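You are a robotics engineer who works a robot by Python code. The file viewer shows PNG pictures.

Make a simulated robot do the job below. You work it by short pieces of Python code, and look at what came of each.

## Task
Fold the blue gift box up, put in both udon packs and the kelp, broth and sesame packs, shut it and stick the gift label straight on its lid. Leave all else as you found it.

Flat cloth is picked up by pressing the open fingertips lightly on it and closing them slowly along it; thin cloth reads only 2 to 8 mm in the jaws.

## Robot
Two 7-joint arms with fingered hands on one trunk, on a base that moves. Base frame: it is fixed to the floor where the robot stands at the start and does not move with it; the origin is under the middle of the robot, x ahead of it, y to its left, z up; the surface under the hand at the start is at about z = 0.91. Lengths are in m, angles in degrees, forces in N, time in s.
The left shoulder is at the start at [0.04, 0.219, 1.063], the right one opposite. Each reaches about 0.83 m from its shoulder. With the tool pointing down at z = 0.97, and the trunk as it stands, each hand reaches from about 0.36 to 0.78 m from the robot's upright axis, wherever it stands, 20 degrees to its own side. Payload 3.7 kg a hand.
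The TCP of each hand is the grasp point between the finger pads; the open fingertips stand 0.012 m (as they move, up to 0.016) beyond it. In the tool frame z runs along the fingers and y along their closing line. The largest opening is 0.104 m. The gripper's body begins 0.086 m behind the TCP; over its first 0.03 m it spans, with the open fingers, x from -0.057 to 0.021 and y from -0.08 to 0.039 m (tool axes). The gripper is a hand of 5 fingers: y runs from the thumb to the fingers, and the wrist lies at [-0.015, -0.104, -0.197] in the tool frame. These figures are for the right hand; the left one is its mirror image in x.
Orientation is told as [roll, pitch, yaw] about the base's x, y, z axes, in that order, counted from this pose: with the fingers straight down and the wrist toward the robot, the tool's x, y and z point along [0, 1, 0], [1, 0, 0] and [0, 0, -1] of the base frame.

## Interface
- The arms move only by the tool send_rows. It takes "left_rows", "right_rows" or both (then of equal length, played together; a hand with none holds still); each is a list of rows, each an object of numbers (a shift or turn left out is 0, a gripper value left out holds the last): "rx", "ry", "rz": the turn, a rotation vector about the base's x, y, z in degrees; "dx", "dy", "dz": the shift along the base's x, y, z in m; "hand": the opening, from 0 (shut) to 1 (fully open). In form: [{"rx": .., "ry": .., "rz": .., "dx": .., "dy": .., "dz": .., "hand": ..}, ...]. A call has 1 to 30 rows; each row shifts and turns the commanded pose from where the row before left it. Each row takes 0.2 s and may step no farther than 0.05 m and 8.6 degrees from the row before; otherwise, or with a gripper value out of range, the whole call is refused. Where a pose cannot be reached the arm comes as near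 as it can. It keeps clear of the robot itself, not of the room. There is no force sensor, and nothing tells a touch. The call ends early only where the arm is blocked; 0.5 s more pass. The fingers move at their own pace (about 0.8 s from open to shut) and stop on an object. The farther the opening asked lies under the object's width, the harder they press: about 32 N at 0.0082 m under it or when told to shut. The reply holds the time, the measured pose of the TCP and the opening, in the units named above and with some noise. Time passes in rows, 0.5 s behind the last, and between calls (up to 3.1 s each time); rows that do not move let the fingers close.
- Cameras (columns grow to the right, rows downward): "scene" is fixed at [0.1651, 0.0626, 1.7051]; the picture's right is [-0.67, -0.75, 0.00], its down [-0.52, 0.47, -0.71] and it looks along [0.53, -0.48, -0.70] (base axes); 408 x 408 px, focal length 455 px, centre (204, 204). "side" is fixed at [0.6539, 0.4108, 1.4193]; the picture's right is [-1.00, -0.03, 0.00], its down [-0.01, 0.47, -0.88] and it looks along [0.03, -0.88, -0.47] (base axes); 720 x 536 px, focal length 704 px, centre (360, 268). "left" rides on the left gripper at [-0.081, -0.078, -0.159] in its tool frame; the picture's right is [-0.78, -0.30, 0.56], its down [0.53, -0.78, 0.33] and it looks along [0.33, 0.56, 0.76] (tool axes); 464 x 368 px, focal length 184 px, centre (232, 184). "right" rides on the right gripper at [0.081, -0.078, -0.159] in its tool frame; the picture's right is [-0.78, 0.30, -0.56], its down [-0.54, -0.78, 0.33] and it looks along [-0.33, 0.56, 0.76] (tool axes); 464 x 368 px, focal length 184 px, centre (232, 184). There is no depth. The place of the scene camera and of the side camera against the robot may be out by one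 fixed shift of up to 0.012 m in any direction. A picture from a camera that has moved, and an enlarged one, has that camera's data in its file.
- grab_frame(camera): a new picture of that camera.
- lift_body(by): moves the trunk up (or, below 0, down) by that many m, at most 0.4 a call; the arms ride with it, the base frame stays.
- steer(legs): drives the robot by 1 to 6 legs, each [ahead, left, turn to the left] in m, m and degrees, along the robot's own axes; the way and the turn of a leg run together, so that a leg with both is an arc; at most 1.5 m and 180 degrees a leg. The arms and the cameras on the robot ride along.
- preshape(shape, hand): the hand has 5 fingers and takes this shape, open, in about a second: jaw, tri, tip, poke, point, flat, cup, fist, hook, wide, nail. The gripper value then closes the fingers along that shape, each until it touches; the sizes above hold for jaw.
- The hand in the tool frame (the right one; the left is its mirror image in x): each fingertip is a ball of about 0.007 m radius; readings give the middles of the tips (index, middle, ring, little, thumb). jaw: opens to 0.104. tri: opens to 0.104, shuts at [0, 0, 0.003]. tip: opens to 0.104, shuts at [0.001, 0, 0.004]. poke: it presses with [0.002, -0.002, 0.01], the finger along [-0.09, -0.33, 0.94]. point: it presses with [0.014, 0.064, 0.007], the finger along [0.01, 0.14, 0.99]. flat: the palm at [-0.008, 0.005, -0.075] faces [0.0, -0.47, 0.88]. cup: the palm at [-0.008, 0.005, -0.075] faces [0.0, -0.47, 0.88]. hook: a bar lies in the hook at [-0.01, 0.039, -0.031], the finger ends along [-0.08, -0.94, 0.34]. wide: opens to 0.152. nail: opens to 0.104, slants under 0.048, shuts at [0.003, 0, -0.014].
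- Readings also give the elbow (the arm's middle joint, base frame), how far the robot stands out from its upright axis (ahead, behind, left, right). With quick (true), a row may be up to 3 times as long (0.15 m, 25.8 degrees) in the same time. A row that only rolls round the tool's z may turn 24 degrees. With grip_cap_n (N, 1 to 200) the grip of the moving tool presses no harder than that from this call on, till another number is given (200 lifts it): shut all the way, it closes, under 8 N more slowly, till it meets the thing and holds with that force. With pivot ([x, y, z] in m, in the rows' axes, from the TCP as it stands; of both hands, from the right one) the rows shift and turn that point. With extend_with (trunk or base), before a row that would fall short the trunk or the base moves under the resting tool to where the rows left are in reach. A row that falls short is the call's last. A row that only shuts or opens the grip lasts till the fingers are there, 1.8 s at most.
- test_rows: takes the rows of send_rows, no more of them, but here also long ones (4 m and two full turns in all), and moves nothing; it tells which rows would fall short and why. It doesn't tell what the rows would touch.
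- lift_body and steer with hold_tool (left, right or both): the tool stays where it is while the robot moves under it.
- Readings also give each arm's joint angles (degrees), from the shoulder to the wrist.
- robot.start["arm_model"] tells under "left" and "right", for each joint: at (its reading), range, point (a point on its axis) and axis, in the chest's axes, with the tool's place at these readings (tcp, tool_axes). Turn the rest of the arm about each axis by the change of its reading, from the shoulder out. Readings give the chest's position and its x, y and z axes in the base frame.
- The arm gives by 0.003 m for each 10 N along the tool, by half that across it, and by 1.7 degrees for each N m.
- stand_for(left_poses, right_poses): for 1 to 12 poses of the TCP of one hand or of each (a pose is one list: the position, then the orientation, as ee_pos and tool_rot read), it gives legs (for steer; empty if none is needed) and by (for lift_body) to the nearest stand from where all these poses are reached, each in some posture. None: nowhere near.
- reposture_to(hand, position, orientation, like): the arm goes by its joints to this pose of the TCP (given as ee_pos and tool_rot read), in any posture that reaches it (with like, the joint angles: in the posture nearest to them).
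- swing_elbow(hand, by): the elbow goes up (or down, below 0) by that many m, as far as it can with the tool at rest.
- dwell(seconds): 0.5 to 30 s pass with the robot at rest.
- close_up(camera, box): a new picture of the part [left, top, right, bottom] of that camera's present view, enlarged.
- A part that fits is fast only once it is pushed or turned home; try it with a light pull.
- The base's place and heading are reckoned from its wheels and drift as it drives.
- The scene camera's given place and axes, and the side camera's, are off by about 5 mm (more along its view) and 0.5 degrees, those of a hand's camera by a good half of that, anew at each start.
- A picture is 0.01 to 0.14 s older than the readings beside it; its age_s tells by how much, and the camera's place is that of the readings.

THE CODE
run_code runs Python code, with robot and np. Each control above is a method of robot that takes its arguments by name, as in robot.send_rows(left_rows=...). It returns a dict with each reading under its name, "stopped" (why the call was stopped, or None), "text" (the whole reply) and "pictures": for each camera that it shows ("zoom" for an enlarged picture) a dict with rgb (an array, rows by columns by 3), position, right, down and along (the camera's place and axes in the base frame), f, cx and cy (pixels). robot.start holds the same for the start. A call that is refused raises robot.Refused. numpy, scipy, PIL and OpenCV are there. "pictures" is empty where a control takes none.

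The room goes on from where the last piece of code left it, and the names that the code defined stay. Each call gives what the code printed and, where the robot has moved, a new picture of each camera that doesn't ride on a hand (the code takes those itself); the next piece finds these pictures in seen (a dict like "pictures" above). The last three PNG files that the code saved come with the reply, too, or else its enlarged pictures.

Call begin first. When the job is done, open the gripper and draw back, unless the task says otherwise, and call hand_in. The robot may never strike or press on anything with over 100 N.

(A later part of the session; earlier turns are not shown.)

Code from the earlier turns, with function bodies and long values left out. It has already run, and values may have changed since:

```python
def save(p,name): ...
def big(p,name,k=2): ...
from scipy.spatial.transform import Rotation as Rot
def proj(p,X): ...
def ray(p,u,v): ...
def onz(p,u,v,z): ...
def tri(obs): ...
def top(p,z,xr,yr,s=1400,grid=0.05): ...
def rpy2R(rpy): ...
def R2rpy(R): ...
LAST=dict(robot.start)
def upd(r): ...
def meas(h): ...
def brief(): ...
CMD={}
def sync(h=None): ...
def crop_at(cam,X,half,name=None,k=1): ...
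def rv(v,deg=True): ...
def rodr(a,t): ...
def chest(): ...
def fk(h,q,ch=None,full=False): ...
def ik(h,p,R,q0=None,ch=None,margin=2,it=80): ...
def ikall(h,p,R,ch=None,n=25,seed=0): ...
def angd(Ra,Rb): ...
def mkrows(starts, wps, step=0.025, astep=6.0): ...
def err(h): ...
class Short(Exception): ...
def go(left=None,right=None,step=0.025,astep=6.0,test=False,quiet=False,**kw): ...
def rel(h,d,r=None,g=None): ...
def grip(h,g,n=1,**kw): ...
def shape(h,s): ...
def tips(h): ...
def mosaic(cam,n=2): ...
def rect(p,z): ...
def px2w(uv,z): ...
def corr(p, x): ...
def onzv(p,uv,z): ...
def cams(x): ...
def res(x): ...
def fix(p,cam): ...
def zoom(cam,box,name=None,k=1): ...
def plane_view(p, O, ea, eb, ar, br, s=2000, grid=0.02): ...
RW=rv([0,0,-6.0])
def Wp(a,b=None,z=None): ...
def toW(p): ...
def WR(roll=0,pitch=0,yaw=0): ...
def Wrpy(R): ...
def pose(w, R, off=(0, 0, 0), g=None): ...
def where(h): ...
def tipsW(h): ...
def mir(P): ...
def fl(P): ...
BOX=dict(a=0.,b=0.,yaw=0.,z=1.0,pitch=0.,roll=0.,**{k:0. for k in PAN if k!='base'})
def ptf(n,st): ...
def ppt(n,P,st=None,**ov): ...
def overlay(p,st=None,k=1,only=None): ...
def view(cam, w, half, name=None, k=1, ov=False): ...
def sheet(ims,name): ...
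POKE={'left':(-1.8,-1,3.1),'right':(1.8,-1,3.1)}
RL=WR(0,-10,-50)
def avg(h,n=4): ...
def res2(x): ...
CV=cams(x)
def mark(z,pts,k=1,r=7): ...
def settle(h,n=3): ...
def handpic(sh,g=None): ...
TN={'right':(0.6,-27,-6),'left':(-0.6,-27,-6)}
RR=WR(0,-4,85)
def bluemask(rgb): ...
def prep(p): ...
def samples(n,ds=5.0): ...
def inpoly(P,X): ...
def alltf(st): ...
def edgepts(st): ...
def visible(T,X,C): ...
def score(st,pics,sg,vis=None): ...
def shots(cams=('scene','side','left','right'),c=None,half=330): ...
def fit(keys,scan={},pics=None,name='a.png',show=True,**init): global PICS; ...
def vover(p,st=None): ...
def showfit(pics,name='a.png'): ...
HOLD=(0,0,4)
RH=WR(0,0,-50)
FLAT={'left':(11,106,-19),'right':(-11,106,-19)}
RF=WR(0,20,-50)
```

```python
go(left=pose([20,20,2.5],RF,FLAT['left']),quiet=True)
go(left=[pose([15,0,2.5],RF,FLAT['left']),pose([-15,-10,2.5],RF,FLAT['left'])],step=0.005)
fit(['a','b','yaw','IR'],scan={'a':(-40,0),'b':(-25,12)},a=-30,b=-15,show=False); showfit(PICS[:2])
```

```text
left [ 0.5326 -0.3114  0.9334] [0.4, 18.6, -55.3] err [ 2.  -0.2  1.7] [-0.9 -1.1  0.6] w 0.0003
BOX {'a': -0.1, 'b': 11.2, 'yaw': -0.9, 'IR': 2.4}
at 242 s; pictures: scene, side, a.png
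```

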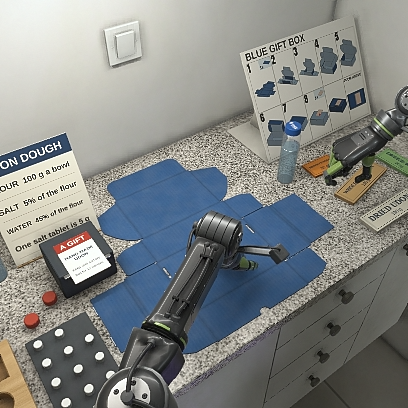

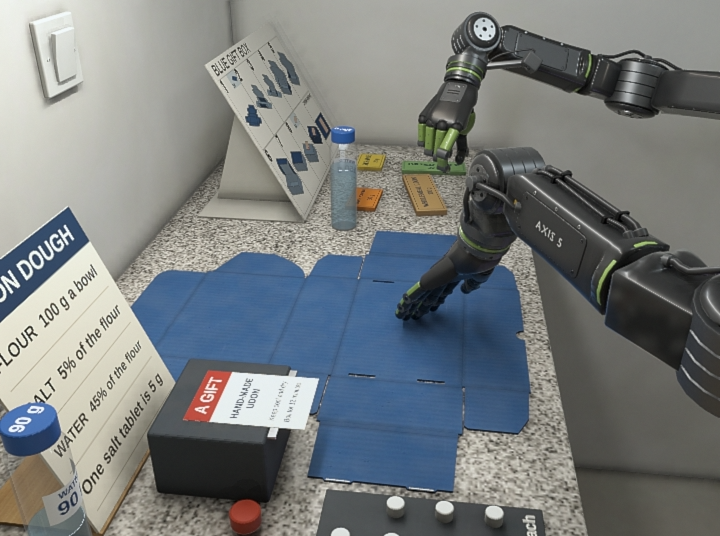

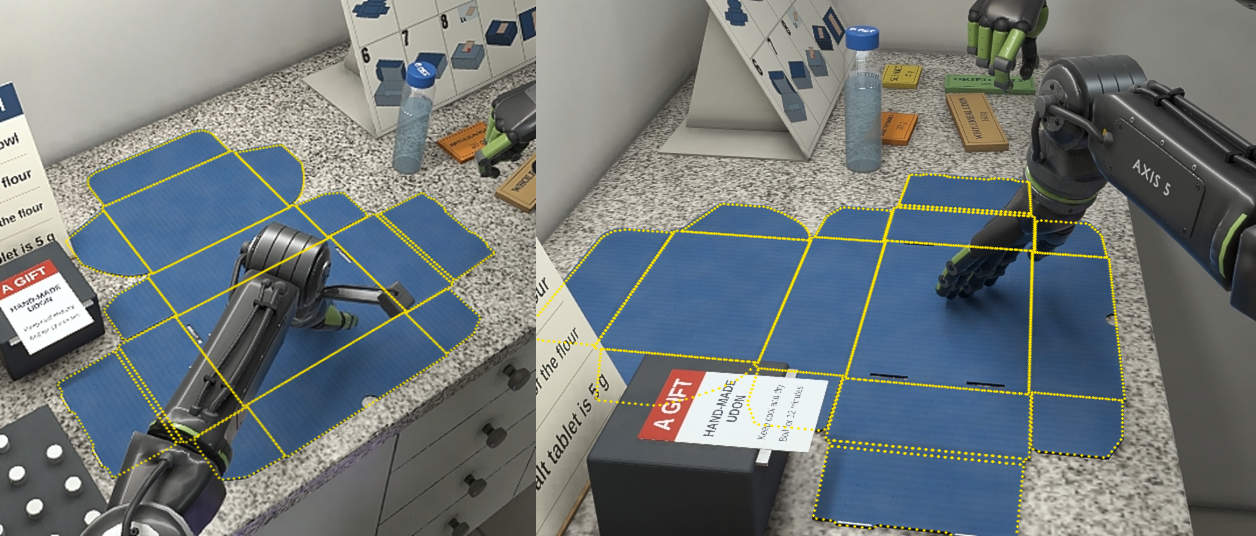

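```python
go(left=pose([-15,-10,25],RF,FLAT['left']),quiet=True); settle('left')
go(left=[pose([0,-20,25],RF,FLAT['left']),pose([0,-20,-1],RF,FLAT['left'])],step=0.006)
settle('right',4)
e=ppt('IR',[0,-280]); print(e)
go(right=[pose([-5,-280,40],RR,TN['right']),pose([-5,-275,8],RR,TN['right'])])
go(right=pose([-5,-274,-0.5],RR,TN['right']),step=0.003)
ims=[view('right',[-5,-270,5],40)['im']]
grip('right',0.0,5,grip_cap_n=3); print(LAST['right_gripper_width'],LAST['right_fingertips'])
upd(robot.dwell(seconds=2)); print(LAST['right_gripper_width'],LAST['right_fingertips'],err('right'))
ims+=[view('right',[-5,-270,5],40)['im'],view('scene',[-5,-260,10],50)['im']]
sheet(ims,'a.png')
```

```text
left [ 0.5439 -0.3213  0.9337] [0.0, 19.1, -55.9] err [-0.6  1.5  5.5] [-0.7 -0.5  0.1] w 0.0003
[  -4.45811153 -268.75496542    3.32649328]
right [ 0.5878 -0.6286  0.9151] [0.0, -4.1, 78.4] err [0.7 2.3 0.4] [ 0.1 -0.  -0.6] w 0.0451
right [ 0.588  -0.6302  0.9064] [0.0, -4.1, 78.3] err [ 0.8 -0.3  0.2] [ 0.1 -0.  -0.7] w 0.0451
0.0151 [[0.0038, 0.0044, -0.0153], [-0.009, -0.0038, -0.0525], [-0.0248, -0.0061, -0.0597], [-0.0367, -0.0066, -0.0674], [0.001, -0.0265, -0.0152]]
0.0151 [[0.0038, 0.0044, -0.0153], [-0.009, -0.0038, -0.0525], [-0.0248, -0.0061, -0.0597], [-0.0367, -0.0066, -0.0674], [0.001, -0.0265, -0.0152]] (array([ 0.4, -1.1,  1.4]), array([ 0. ,  0. , -0.1]))
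at 260 s; pictures: scene, side, a.png
```

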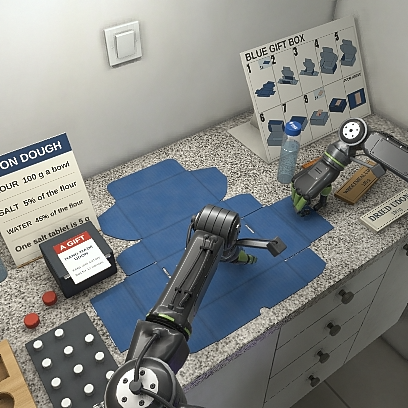

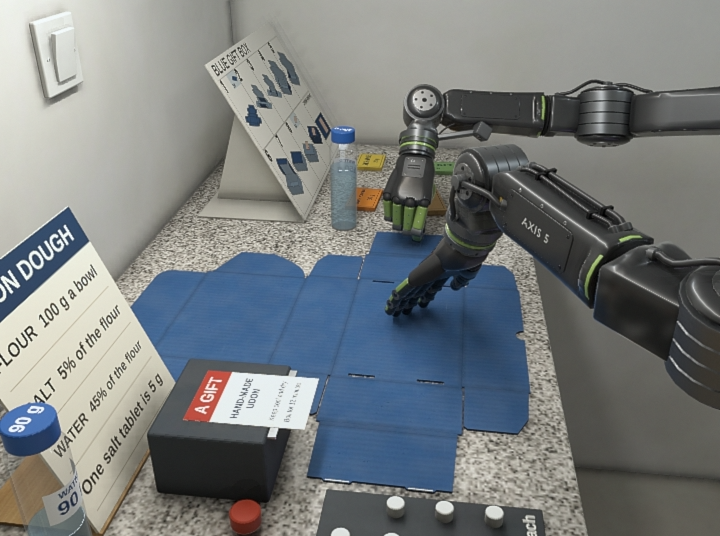

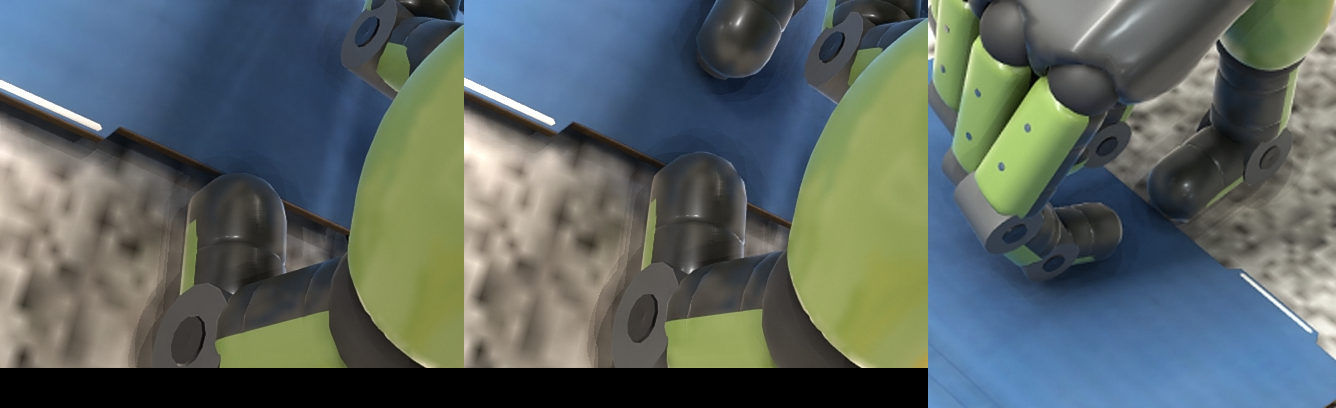

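```python
def arcR(ph): 
    p=np.radians(ph); return pose([-5,-274+79*(1-np.cos(p))*0.95,-0.5+79*np.sin(p)],RR,TN['right'])
ims=[]
for ph0,ph1 in((0,12),(12,24),(24,36)):
    go(right=[arcR(x) for x in np.linspace(ph0,ph1,5)[1:]],quiet=True); print(LAST['right_fingertips'][4],err('right')[0])
    ims.append(view('right',[-5,-262,10+ph1],50)['im'])
sheet(ims,'b.png')
fit(['b','R','IR'],scan={'IR':(0,50),'R':(0,20)},IR=30,show=False); showfit([PICS[0],PICS[3]])
```

```text
[0.001, -0.0265, -0.0152] [-0.9 -1.7  2.7]
[0.0024, -0.0193, -0.0134] [1.1 1.2 1.1]
[0.0017, -0.0083, -0.0152] [-0.8  0.9  1.7]
BOX {'b': 11.0, 'R': -2.0, 'IR': 4.7}
at 266 s; pictures: scene, side, b.png, a.png
```

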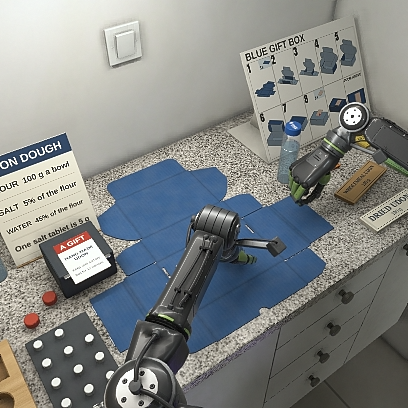

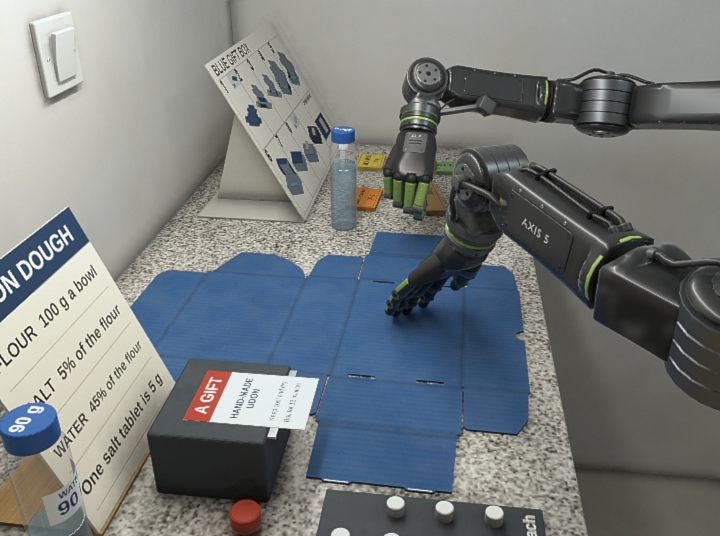

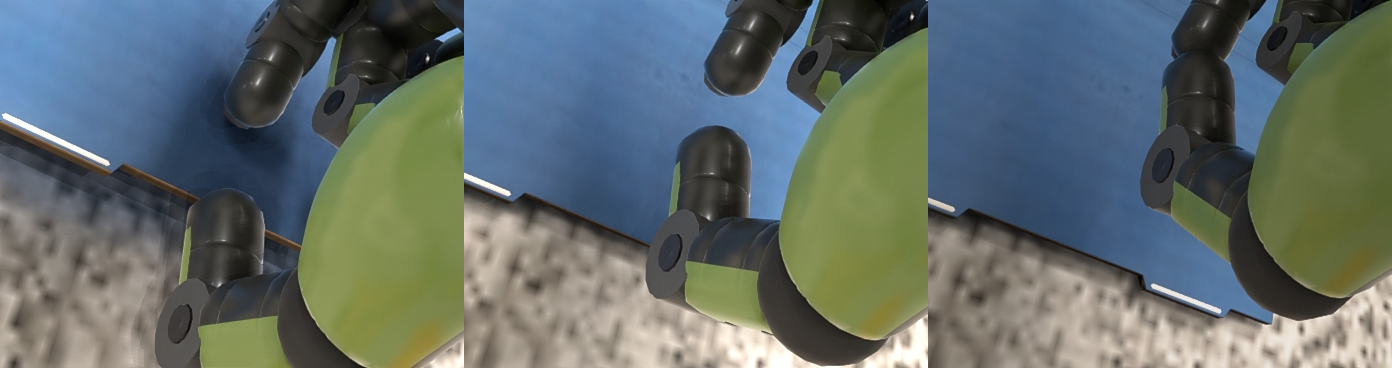

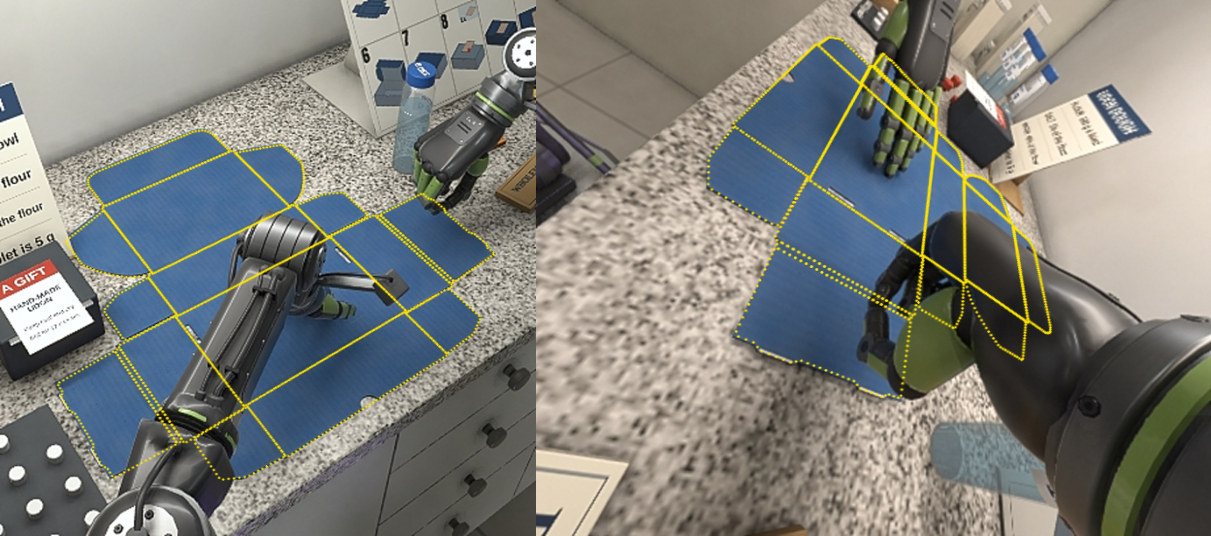

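```python
grip('right',0.44,3,grip_cap_n=200); upd(robot.dwell(seconds=1))
go(left=pose([0,-20,-3],RF,FLAT['left']),quiet=True)
go(right=[pose([-5,-277,20],RR,TN['right']),pose([-5,-276,6],RR,TN['right'])])
go(right=pose([-5,-275,-1.5],RR,TN['right']),step=0.003)
grip('right',0.0,5,grip_cap_n=8); print(LAST['right_gripper_width'],LAST['right_fingertips'])
ims=[view('right',[-5,-270,5],40)['im']]
def arcR(ph): 
    p=np.radians(ph); return pose([-5,-275+79*(1-np.cos(p)),-1.5+79*np.sin(p)],RR,TN['right'])
go(right=[arcR(x) for x in np.linspace(0,40,9)[1:]],quiet=True); print(LAST['right_fingertips'][4],err('right')[0])
ims.append(view('right',[-5,-255,50],50)['im'])
sheet(ims,'b.png')
```

```text
right [ 0.5863 -0.6298  0.914 ] [0.1, -4.2, 78.9] err [-0.7  2.1  1.3] [ 0.2  0.1 -0.1] w 0.0452
right [ 0.586  -0.6298  0.9058] [0.0, -4.1, 78.7] err [-1.1  1.1  0.6] [ 0.1 -0.  -0.3] w 0.0452
0.0 [[0.0058, -0.0032, -0.0155], [-0.0075, -0.0028, -0.0586], [-0.0265, -0.0055, -0.0663], [-0.037, -0.0053, -0.0707], [0.0031, -0.014, -0.0138]]
[0.0029, -0.0113, -0.0155] [ 0.6 -0.6  1.9]
at 278 s; pictures: scene, side, b.png
```

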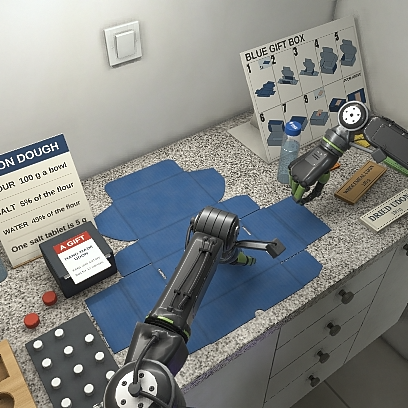

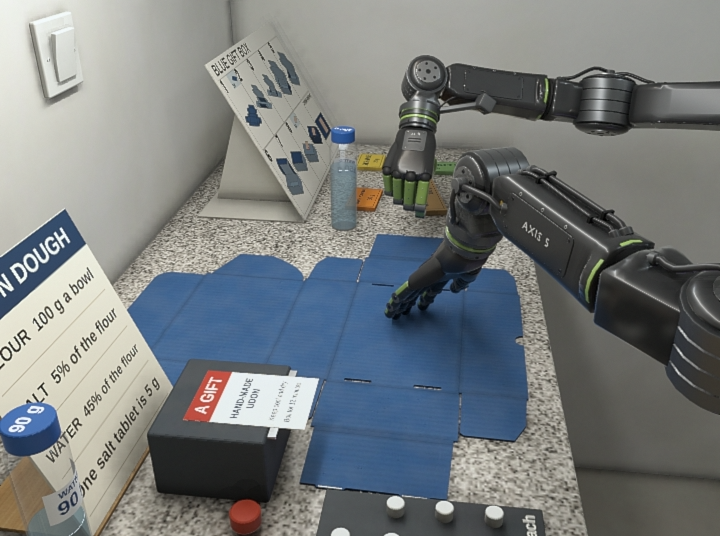

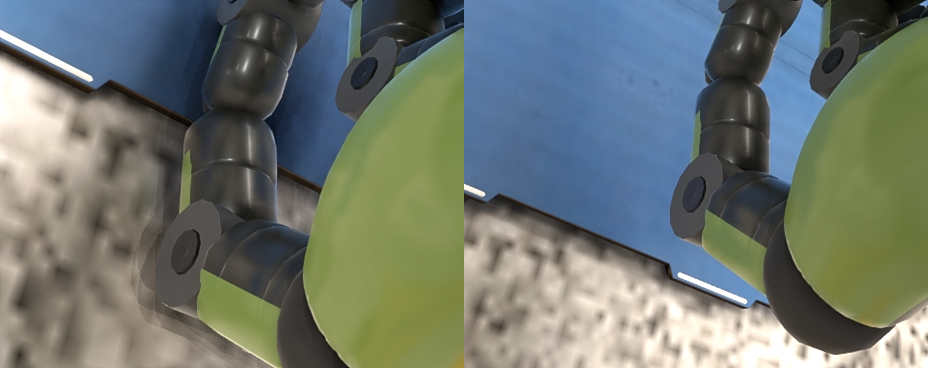

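```python
grip('right',0.44,1,grip_cap_n=200)
go(left=pose([0,-20,60],RF,FLAT['left']),right=pose([-60,-320,110],WR(0,-4,70),TN['right']))
go(left=pose([-60,60,110],WR(0,10,-40),FLAT['left']))
fit(['a','b','yaw','IR','IL','F'],scan={'b':(10,30)},R=0,IR=2,show=False); showfit([PICS[0],PICS[2]])
m=fix(mosaic('scene',3),'scene'); m2=fix(mosaic('side',2),'side')
Oz=Wp(0,0,0)
sheet([plane_view(CV[8],Oz,RW[:,0],RW[:,1],(-0.2,0.42),(0.05,0.48),s=1300,grid=0.05),plane_view(m,Oz,RW[:,0],RW[:,1],(-0.2,0.42),(0.05,0.48),s=1300,grid=0.05)],'b.png')
```

```text
left [ 0.5451 -0.3198  0.9913] [-0.1, 20.0, -55.9] err [0.6 3.  2.1] [-0.1  0.1  0.1] w 0.0003
right [ 0.5334 -0.6719  1.0187] [-0.2, -4.0, 63.7] err [-1.   0.4  2. ] [-0.1 -0.2 -0.3] w 0.0464
left [ 0.479  -0.2476  1.0231] [0.1, 9.6, -45.8] err [0.1 1.3 2.6] [-0.2 -0.3  0.2] w 0.0003
BOX {'a': 2.0, 'b': 21.3, 'yaw': -1.7, 'F': -0.3, 'IL': 0.7, 'IR': 0.8}
at 282 s; pictures: scene, side, a.png, b.png
```

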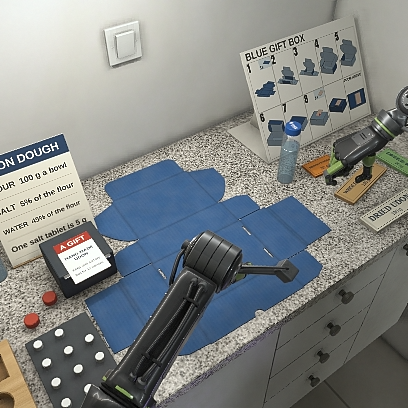

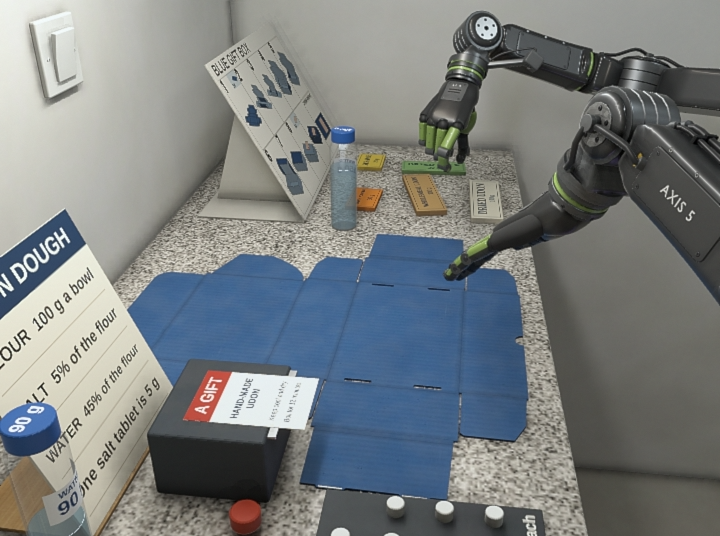

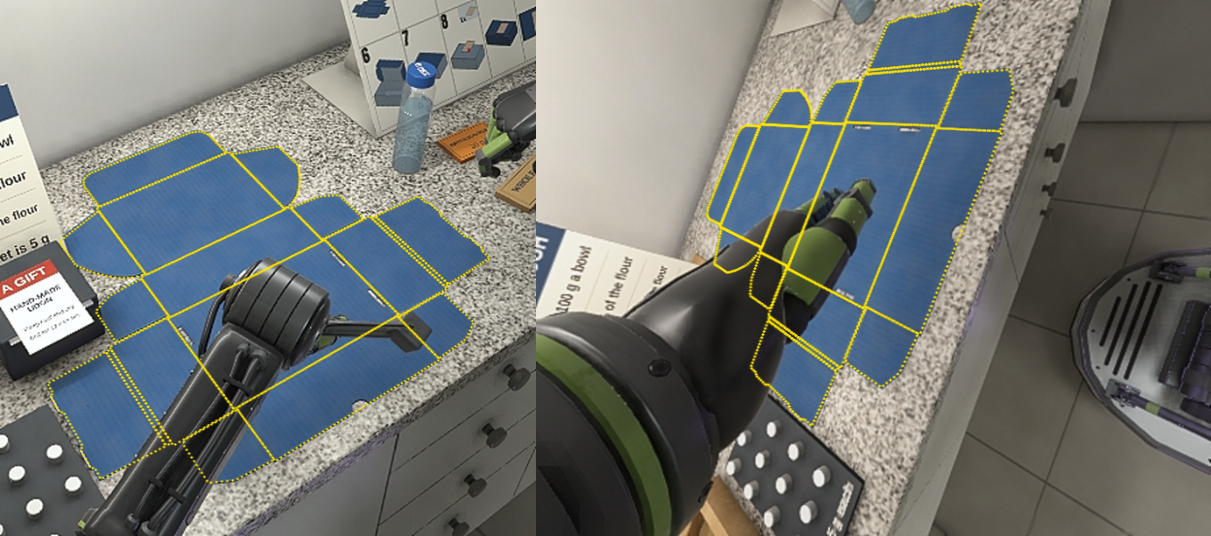

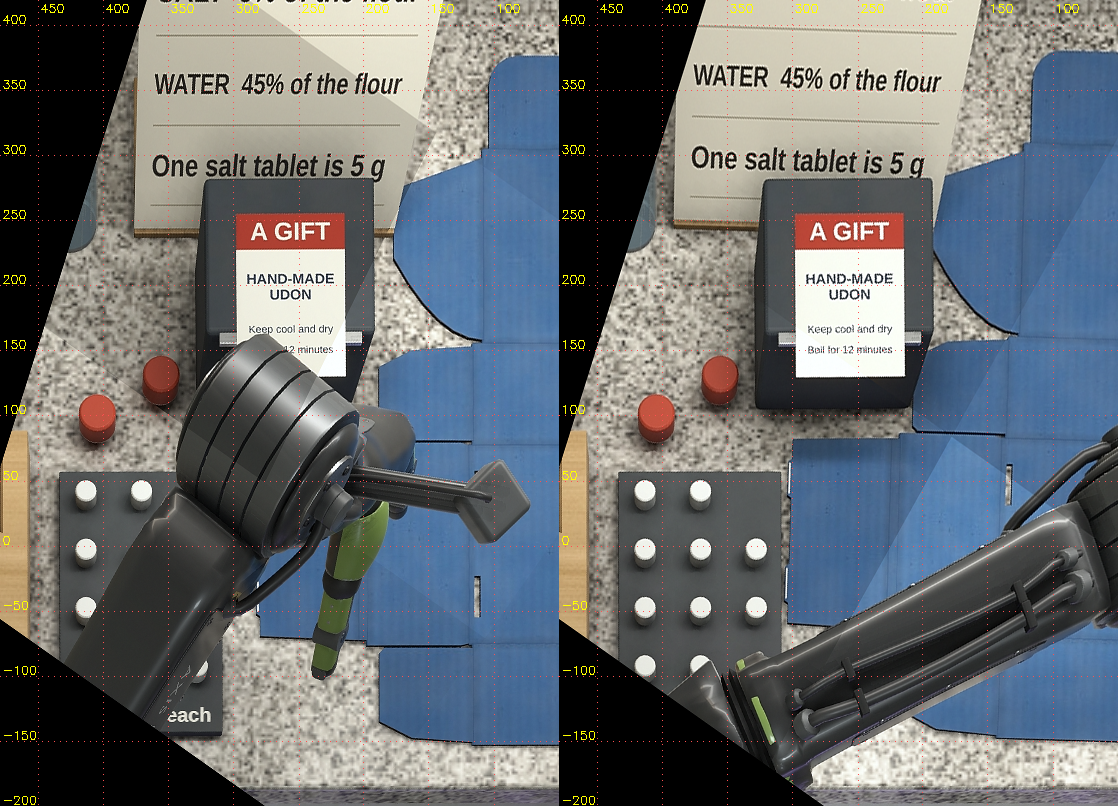

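```python
settle('left',4)
s=ppt('base',[40,113.6]); print(s)
go(left=[pose([s[0],s[1]+3,50],RF,FLAT['left']),pose([s[0],s[1]+3,14],RF,FLAT['left'])])
go(left=pose([s[0],s[1]+3,3],RF,FLAT['left']),step=0.004)
go(left=pose([s[0],s[1]-42,3],RF,FLAT['left']),step=0.004)
fit(['a','b','yaw'],scan={'b':(-30,30)},show=False); showfit([PICS[0],PICS[2]])
```

```text
[ 45.28590696 133.699819     1.        ]
left [ 0.6057 -0.169   0.941 ] [-0.1, 20.4, -55.9] err [-0.2  2.7 -2.2] [0.3 0.3 0.1] w 0.0003
left [ 0.6069 -0.1705  0.9341] [0.1, 19.0, -55.8] err [1.  1.2 1.9] [-0.8 -0.6  0.2] w 0.0003
left [ 0.6016 -0.2146  0.9335] [0.0, 19.8, -55.6] err [0.4 1.8 1.3] [-0.2 -0.1  0.4] w 0.0003
BOX {'a': 1.4, 'b': 21.9, 'yaw': -1.7}
at 290 s; pictures: scene, side, a.png
```

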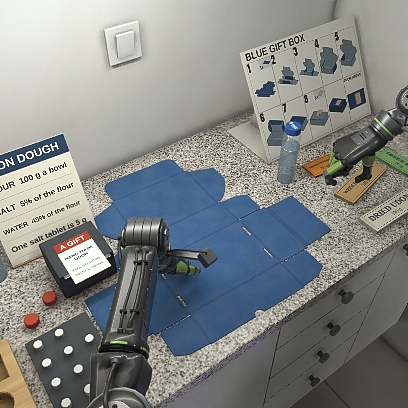

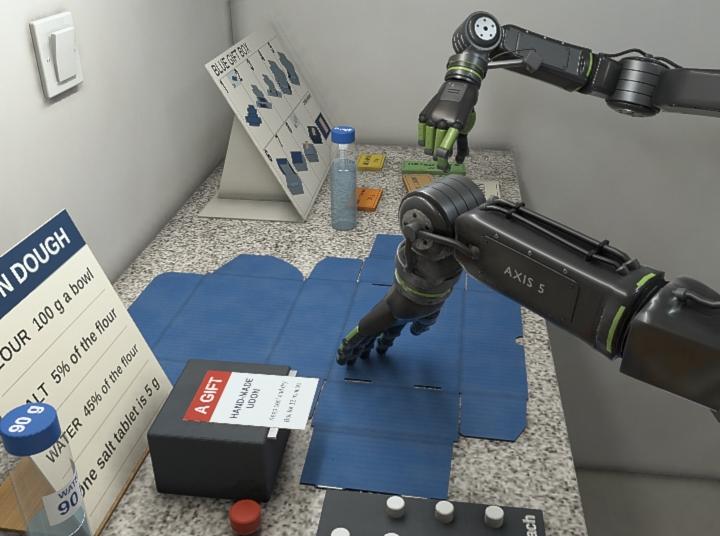

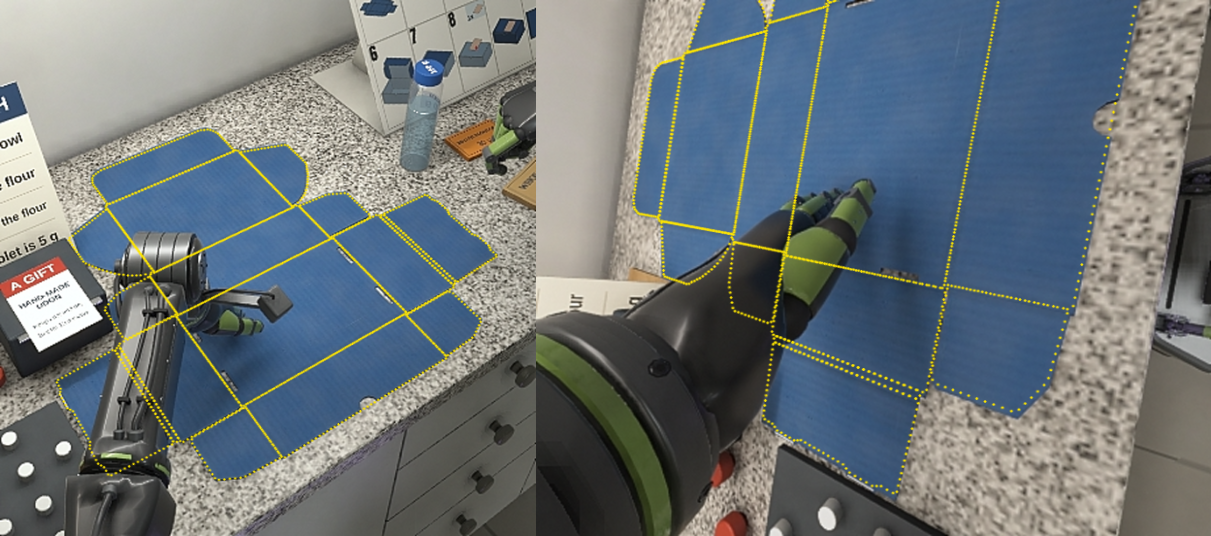

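```python
go(left=[pose([40,90,60],RF,FLAT['left']),pose([-150,260,130],WR(0,10,-40),FLAT['left'])])
shape('right','point'); upd(robot.dwell(seconds=2)); settle('right'); print(LAST['right_fingertips'])
PT={'right':(14,64,0.5),'left':(-14,64,0.5)}
v=ppt('base',[158,138]); print(v)
for pit,yaw in((-15,25),(-22,25)):
    RP=WR(0,pit,yaw)
    go(right=[pose([50,0,100],RP,PT['right']),pose([v[0],v[1],40],RP,PT['right']),pose([v[0],v[1],7],RP,PT['right'])],test=True)
```

```text
left [ 0.4091 -0.0392  1.0405] [-0.2, 10.2, -45.7] err [-1.2  1.4  0. ] [0.  0.3 0.3] w 0.0003
[[0.0143, 0.0627, 0.0003], [-0.009, -0.007, -0.057], [-0.025, -0.0095, -0.0619], [-0.0371, -0.0105, -0.0676], [0.0179, 0.0312, -0.0261]]
[163.44209404 155.10976452   1.        ]
every row is in reach
right fingertips at the last pose, as now bent (base frame): [[0.793, -0.249, 0.917], [0.723, -0.297, 0.954], [0.725, -0.314, 0.958], [0.727, -0.326, 0.963], [0.757, -0.257, 0.934]]
every row is in reach
right fingertips at the last pose, as now bent (base frame): [[0.793, -0.249, 0.917], [0.72, -0.298, 0.943], [0.721, -0.315, 0.947], [0.723, -0.327, 0.952], [0.755, -0.257, 0.929]]
at 299 s; pictures: scene, side
```

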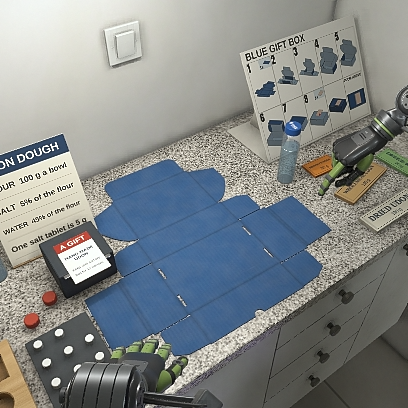

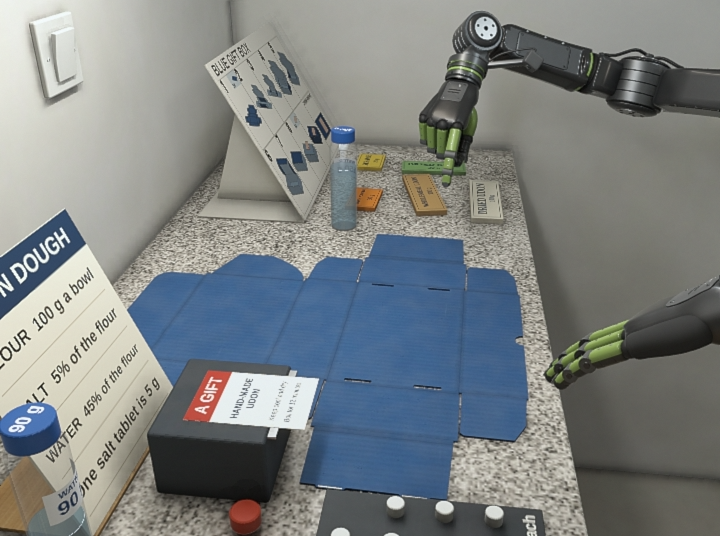

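```python
RP=WR(0,-12,25); v=ppt('base',[160,143])
go(right=[pose([-30,-150,100],WR(0,-10,45),PT['right']),pose([50,0,100],RP,PT['right']),pose([v[0],v[1],40],RP,PT['right']),pose([v[0],v[1],14],RP,PT['right'])])
settle('right',4)
go(right=pose([v[0],v[1],5.5],RP,PT['right']),step=0.003); print(tipsW('right')[0])
ims=[view('right',[v[0],v[1],5],40)['im']]
go(right=[pose([v[0]-4,v[1]-14,5.5],RP,PT['right']),pose([v[0]-24,v[1]-48,5.5],RP,PT['right'])],step=0.004); print(tipsW('right')[0])
ims+=[view('right',[v[0]-24,v[1]-48,5],40)['im']]; sheet(ims,'b.png')
fit(['a','b','yaw'],scan={'b':(-30,30),'a':(-30,5),'yaw':(-8,8)},a=-16,b=-12,show=False); showfit([PICS[0],PICS[1]])
```

```text
NOTE ['right hand out of reach, approached as far as the arm can: row 22 (row 22: the arm is stretched; short by 0.004 m and 0.0 degrees)']
STOPPED None {'right': (array([-0.5, -3.7, 26.6]), array([-0.2,  0. ,  0.2]))}
Traceback (most recent call last):
  File "code38", line 3, in <module>
    go(right=[pose([-30,-150,100],WR(0,-10,45),PT['right']),pose([50,0,100],RP,PT['right']),pose([v[0],v[1],40],RP,PT['right']),pose([v[0],v[1],14],RP,PT['right'])])
    ~~^^^^^^^^^^^^^^^^^^^^^^^^^^^^^^^^^^^^^^^^^^^^^^^^^^^^^^^^^^^^^^^^^^^^^^^^^^^^^^^^^^^^^^^^^^^^^^^^^^^^^^^^^^^^^^^^^^^^^^^^^^^^^^^^^^^^^^^^^^^^^^^^^^^^^^^^^^^^^^^
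Short: None
at 304 s; pictures: scene, side
```

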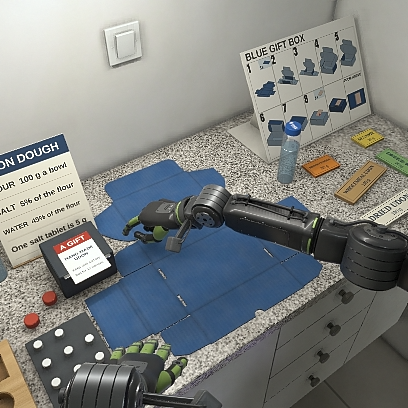

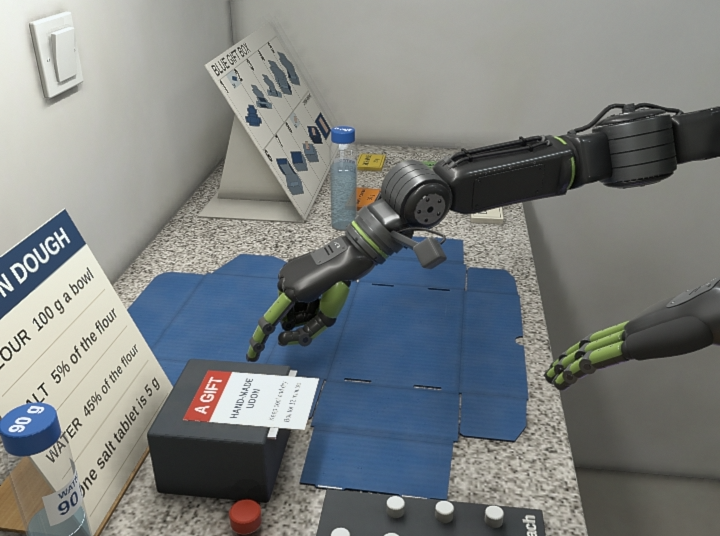

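```python
RP=WR(0,-19,25)
go(right=[pose([v[0]-3,v[1]-2,35],RP,PT['right']),pose([v[0],v[1],14],RP,PT['right'])])
settle('right',4)
go(right=pose([v[0],v[1],5.5],RP,PT['right']),step=0.003); print(tipsW('right')[0])
ims=[view('right',[v[0],v[1],5],40)['im']]
go(right=[pose([v[0]-4,v[1]-14,5.5],RP,PT['right']),pose([v[0]-24,v[1]-48,5.5],RP,PT['right'])],step=0.004); print(tipsW('right')[0])
ims+=[view('right',[v[0]-24,v[1]-48,5],40)['im']]; sheet(ims,'b.png')
fit(['a','b','yaw'],scan={'b':(-30,30),'a':(-30,5),'yaw':(-8,8)},a=-16,b=-12,show=False); showfit([PICS[0],PICS[1]])
```

```text
right [ 0.7397 -0.2749  0.9027] [0.0, -18.7, 18.7] err [-3.9  0.9 -1.7] [-0.1  0.3 -0.3] w 0.0958
right [ 0.7459 -0.2773  0.8962] [-0.1, -19.3, 19.3] err [ 2.3 -1.5  0.3] [ 0.  -0.3  0.3] w 0.0958
[166.42802988 158.74245112   5.81593827]
right [ 0.7179 -0.3237  0.8971] [-0.2, -19.5, 19.3] err [ 3.2 -2.7  1.2] [-0.  -0.5  0.2] w 0.0
[143.03876706 108.92662058   5.62443004]
BOX {'a': 1.1, 'b': 21.8, 'yaw': -1.7}
at 312 s; pictures: scene, side, b.png, a.png
```

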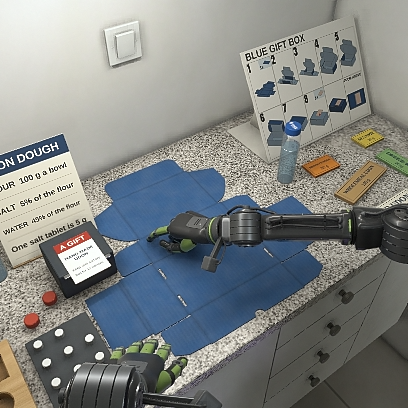

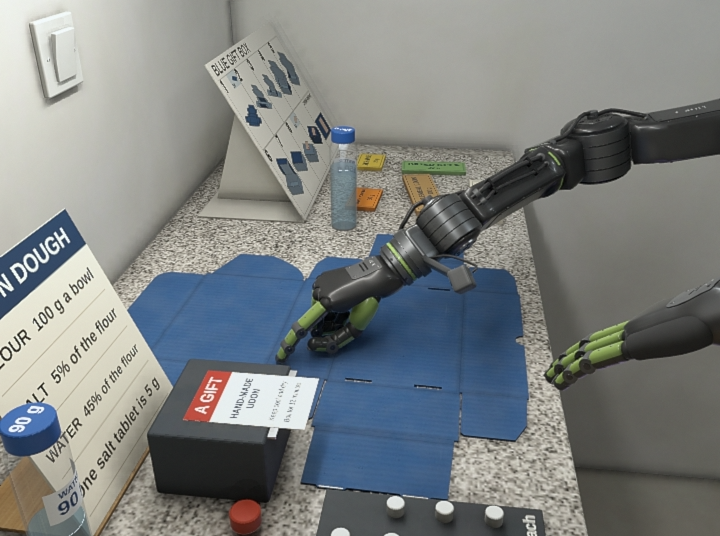

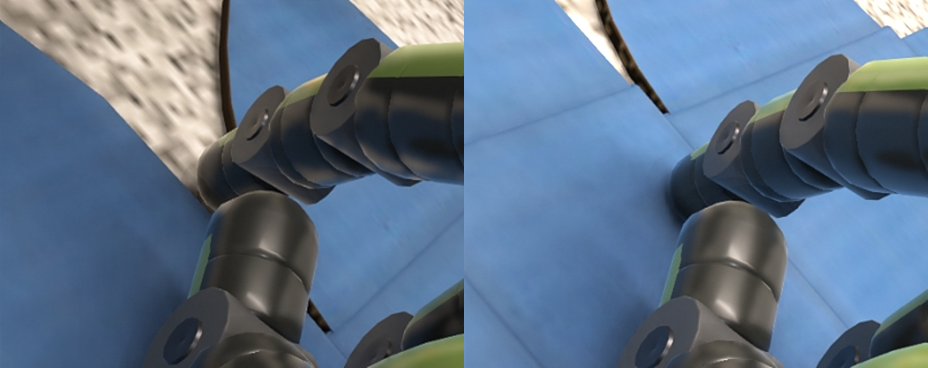

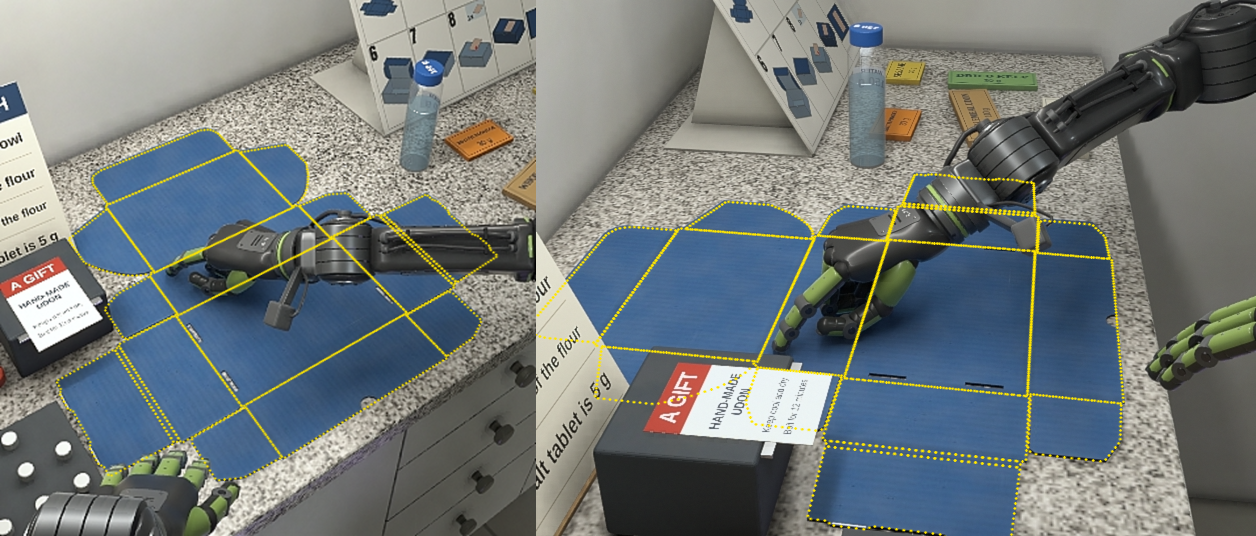

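```python
def roterr(h): return Rot.from_matrix(meas(h)[1]@CMD[h][1].T).as_rotvec(degrees=True)
def touchdown(h,w,R,off,z0,zmin,thr=0.45,dz=1.0,verbose=True):
    go(**{h:pose([w[0],w[1],z0],R,off)},quiet=True,step=0.006); e0=roterr(h); upd(robot.dwell(seconds=0.5)); e0=(e0+roterr(h))/2; log=[]
    z=z0
    while z>zmin:
        z-=dz; go(**{h:pose([w[0],w[1],z],R,off)},quiet=True); d=np.linalg.norm((roterr(h)-e0)[:2]); log.append((z,round(float(d),2)))
        if d>thr: break
    if verbose: print('touch',log,np.round(tipsW(h)[:2],1).tolist())
    return z
go(right=[pose([v[0]-24,v[1]-48,16],RP,PT['right']),pose([v[0]+1,v[1]+3,16],RP,PT['right'])],quiet=True)
zt=touchdown('right',[v[0]+1,v[1]+3],RP,PT['right'],8,-2)
ims=[view('right',[v[0],v[1],5],40)['im']]
go(right=[pose([v[0]-4,v[1]-14,zt],RP,PT['right']),pose([v[0]-24,v[1]-48,zt],RP,PT['right'])],step=0.004); print(tipsW('right')[0])
ims+=[view('right',[v[0]-24,v[1]-48,5],40)['im']]; sheet(ims,'b.png')
fit(['a','b','yaw'],scan={'b':(-30,30),'a':(-30,5),'yaw':(-8,8)},a=-16,b=-12,show=False)
```

```text
touch [(7.0, 0.14), (6.0, 0.0), (5.0, 0.1), (4.0, 0.22), (3.0, 0.22), (2.0, 0.3), (1.0, 0.51)] [[168.5, 162.8, 4.6], [100.8, 105.4, 34.3]]
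right [ 0.7188 -0.3217  0.895 ] [0.0, -19.7, 19.4] err [ 4.1 -0.7  3.6] [ 0.2 -0.7  0.4] w 0.0965
[143.83294012 110.18317218   4.7831366 ]
BOX {'a': -22.0, 'b': -13.1, 'yaw': -3.4}
at 323 s; pictures: scene, side, b.png
```

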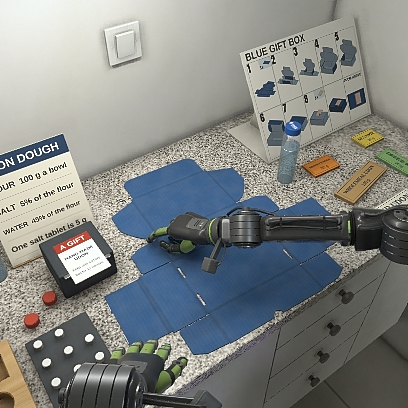

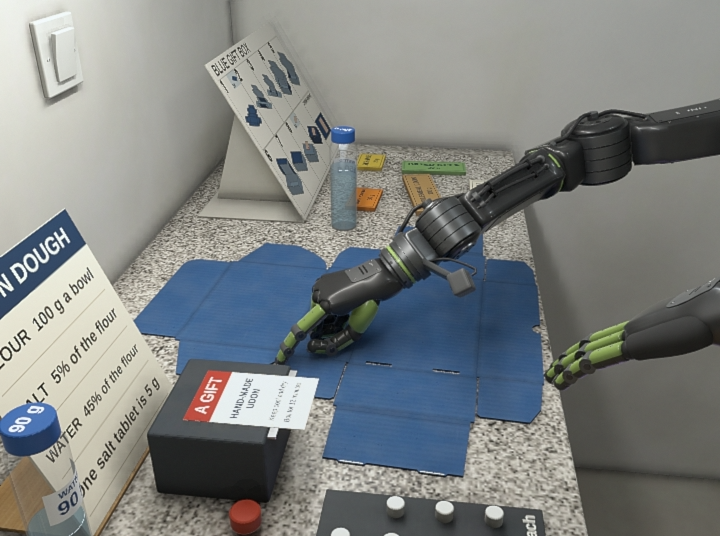

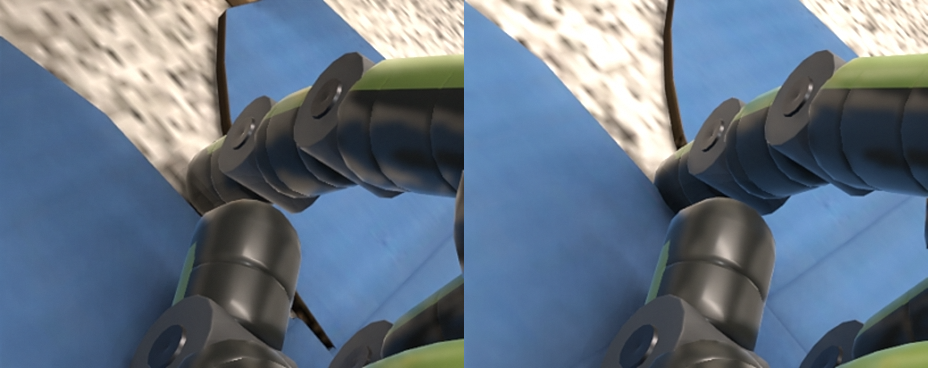

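```python
def pullnotch(side,d,db=0,yaw=20,down=True):
    R=WR(0,-15,yaw); v=ppt('base',[160,146*side])
    if down:
        go(right=[pose([v[0],v[1],30],R,PT['right']),pose([v[0],v[1],12],R,PT['right'])],quiet=True)
        z=touchdown('right',v,R,PT['right'],7,-2,thr=0.4,verbose=False)
    go(right=pose([v[0]-d-5,v[1]+db,z],R,PT['right']),step=0.004,quiet=True)
    go(right=[pose([v[0]-d-2,v[1]+db,z+3],R,PT['right']),pose([v[0]-d,v[1]+db,30],R,PT['right'])],quiet=True)
    a0=BOX['a']-0.6*d; y0=BOX['yaw']+side*np.degrees(d/330)
    fit(['a','b','yaw'],scan={'yaw':(y0-4,y0+4),'a':(a0-14,a0+14),'b':(BOX['b']-16,BOX['b']+16)},a=a0,yaw=y0,b=BOX['b']+db*0.8,show=False)
    print('z',z)
go(right=pose([v[0]-22,v[1]-44,25],RP,PT['right']),quiet=True)
pullnotch(1,35,-3,yaw=25)
pullnotch(-1,40,0,yaw=10)
showfit(PICS[:2])
```

```text
BOX {'a': -44.1, 'b': -26.8, 'yaw': 1.2}
z 1.0
BOX {'a': -68.8, 'b': -13.8, 'yaw': -4.8}
z 0.0
at 345 s; pictures: scene, side, a.png
```

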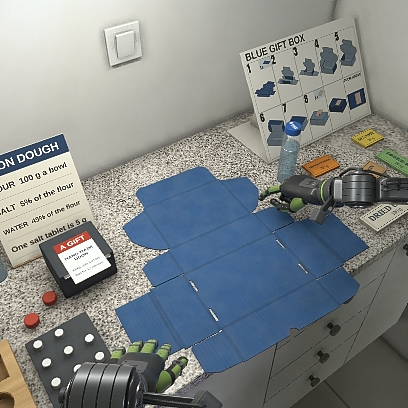

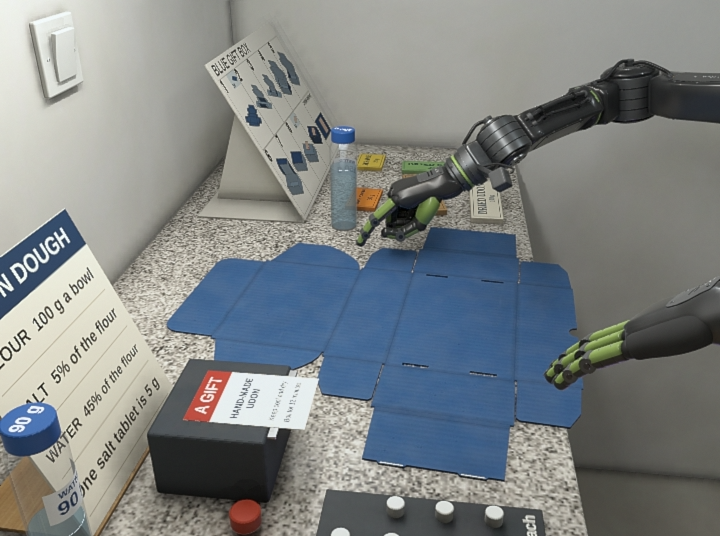

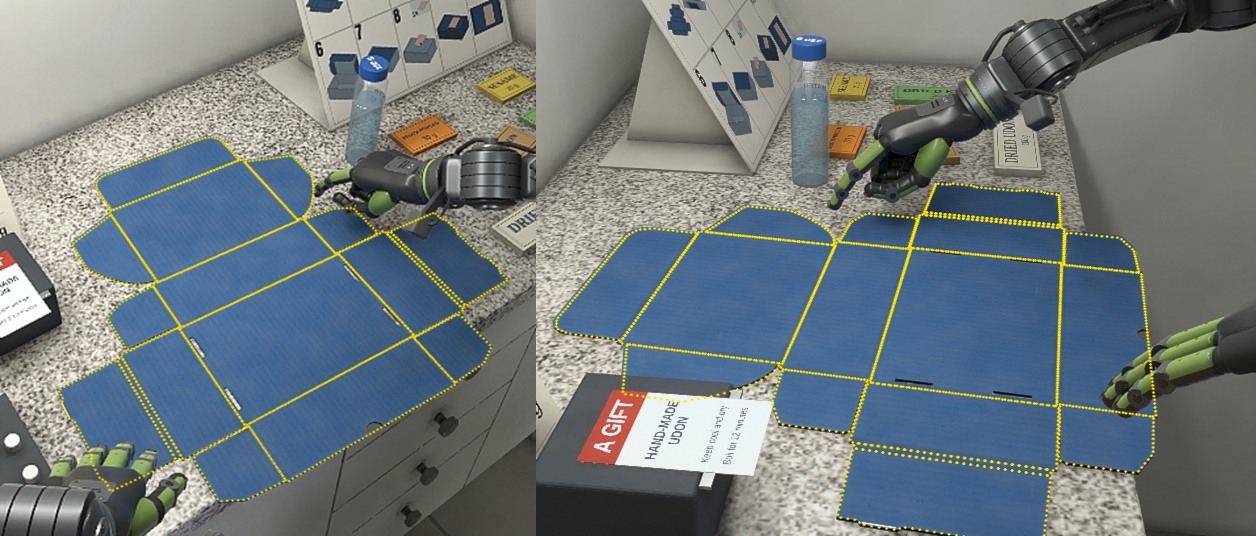

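```python
pullnotch(1,50,0,yaw=25)
pullnotch(-1,42,-3,yaw=10)
pullnotch(1,22,0,yaw=25)
go(right=pose([-50,-100,110],WR(0,-15,25),PT['right']))
fit(['a','b','yaw','F','IL','IR','FL','FR'],show=False); showfit(PICS[:2])
```

```text
BOX {'a': -99.3, 'b': -29.8, 'yaw': 2.4}
z -1.0
BOX {'a': -124.6, 'b': -18.5, 'yaw': -3.9}
z -2.0
BOX {'a': -137.3, 'b': -25.2, 'yaw': -1.1}
z 0.0
right [ 0.505  -0.5116  1.005 ] [0.0, -15.4, 19.4] err [4.2 0.7 0.3] [ 0.1 -0.4  0.4] w 0.0
BOX {'a': -137.6, 'b': -25.8, 'yaw': -1.0, 'F': 0.2, 'FL': 0.2, 'FR': 0.5, 'IL': 0.5, 'IR': 0.6}
at 384 s; pictures: scene, side, a.png
```

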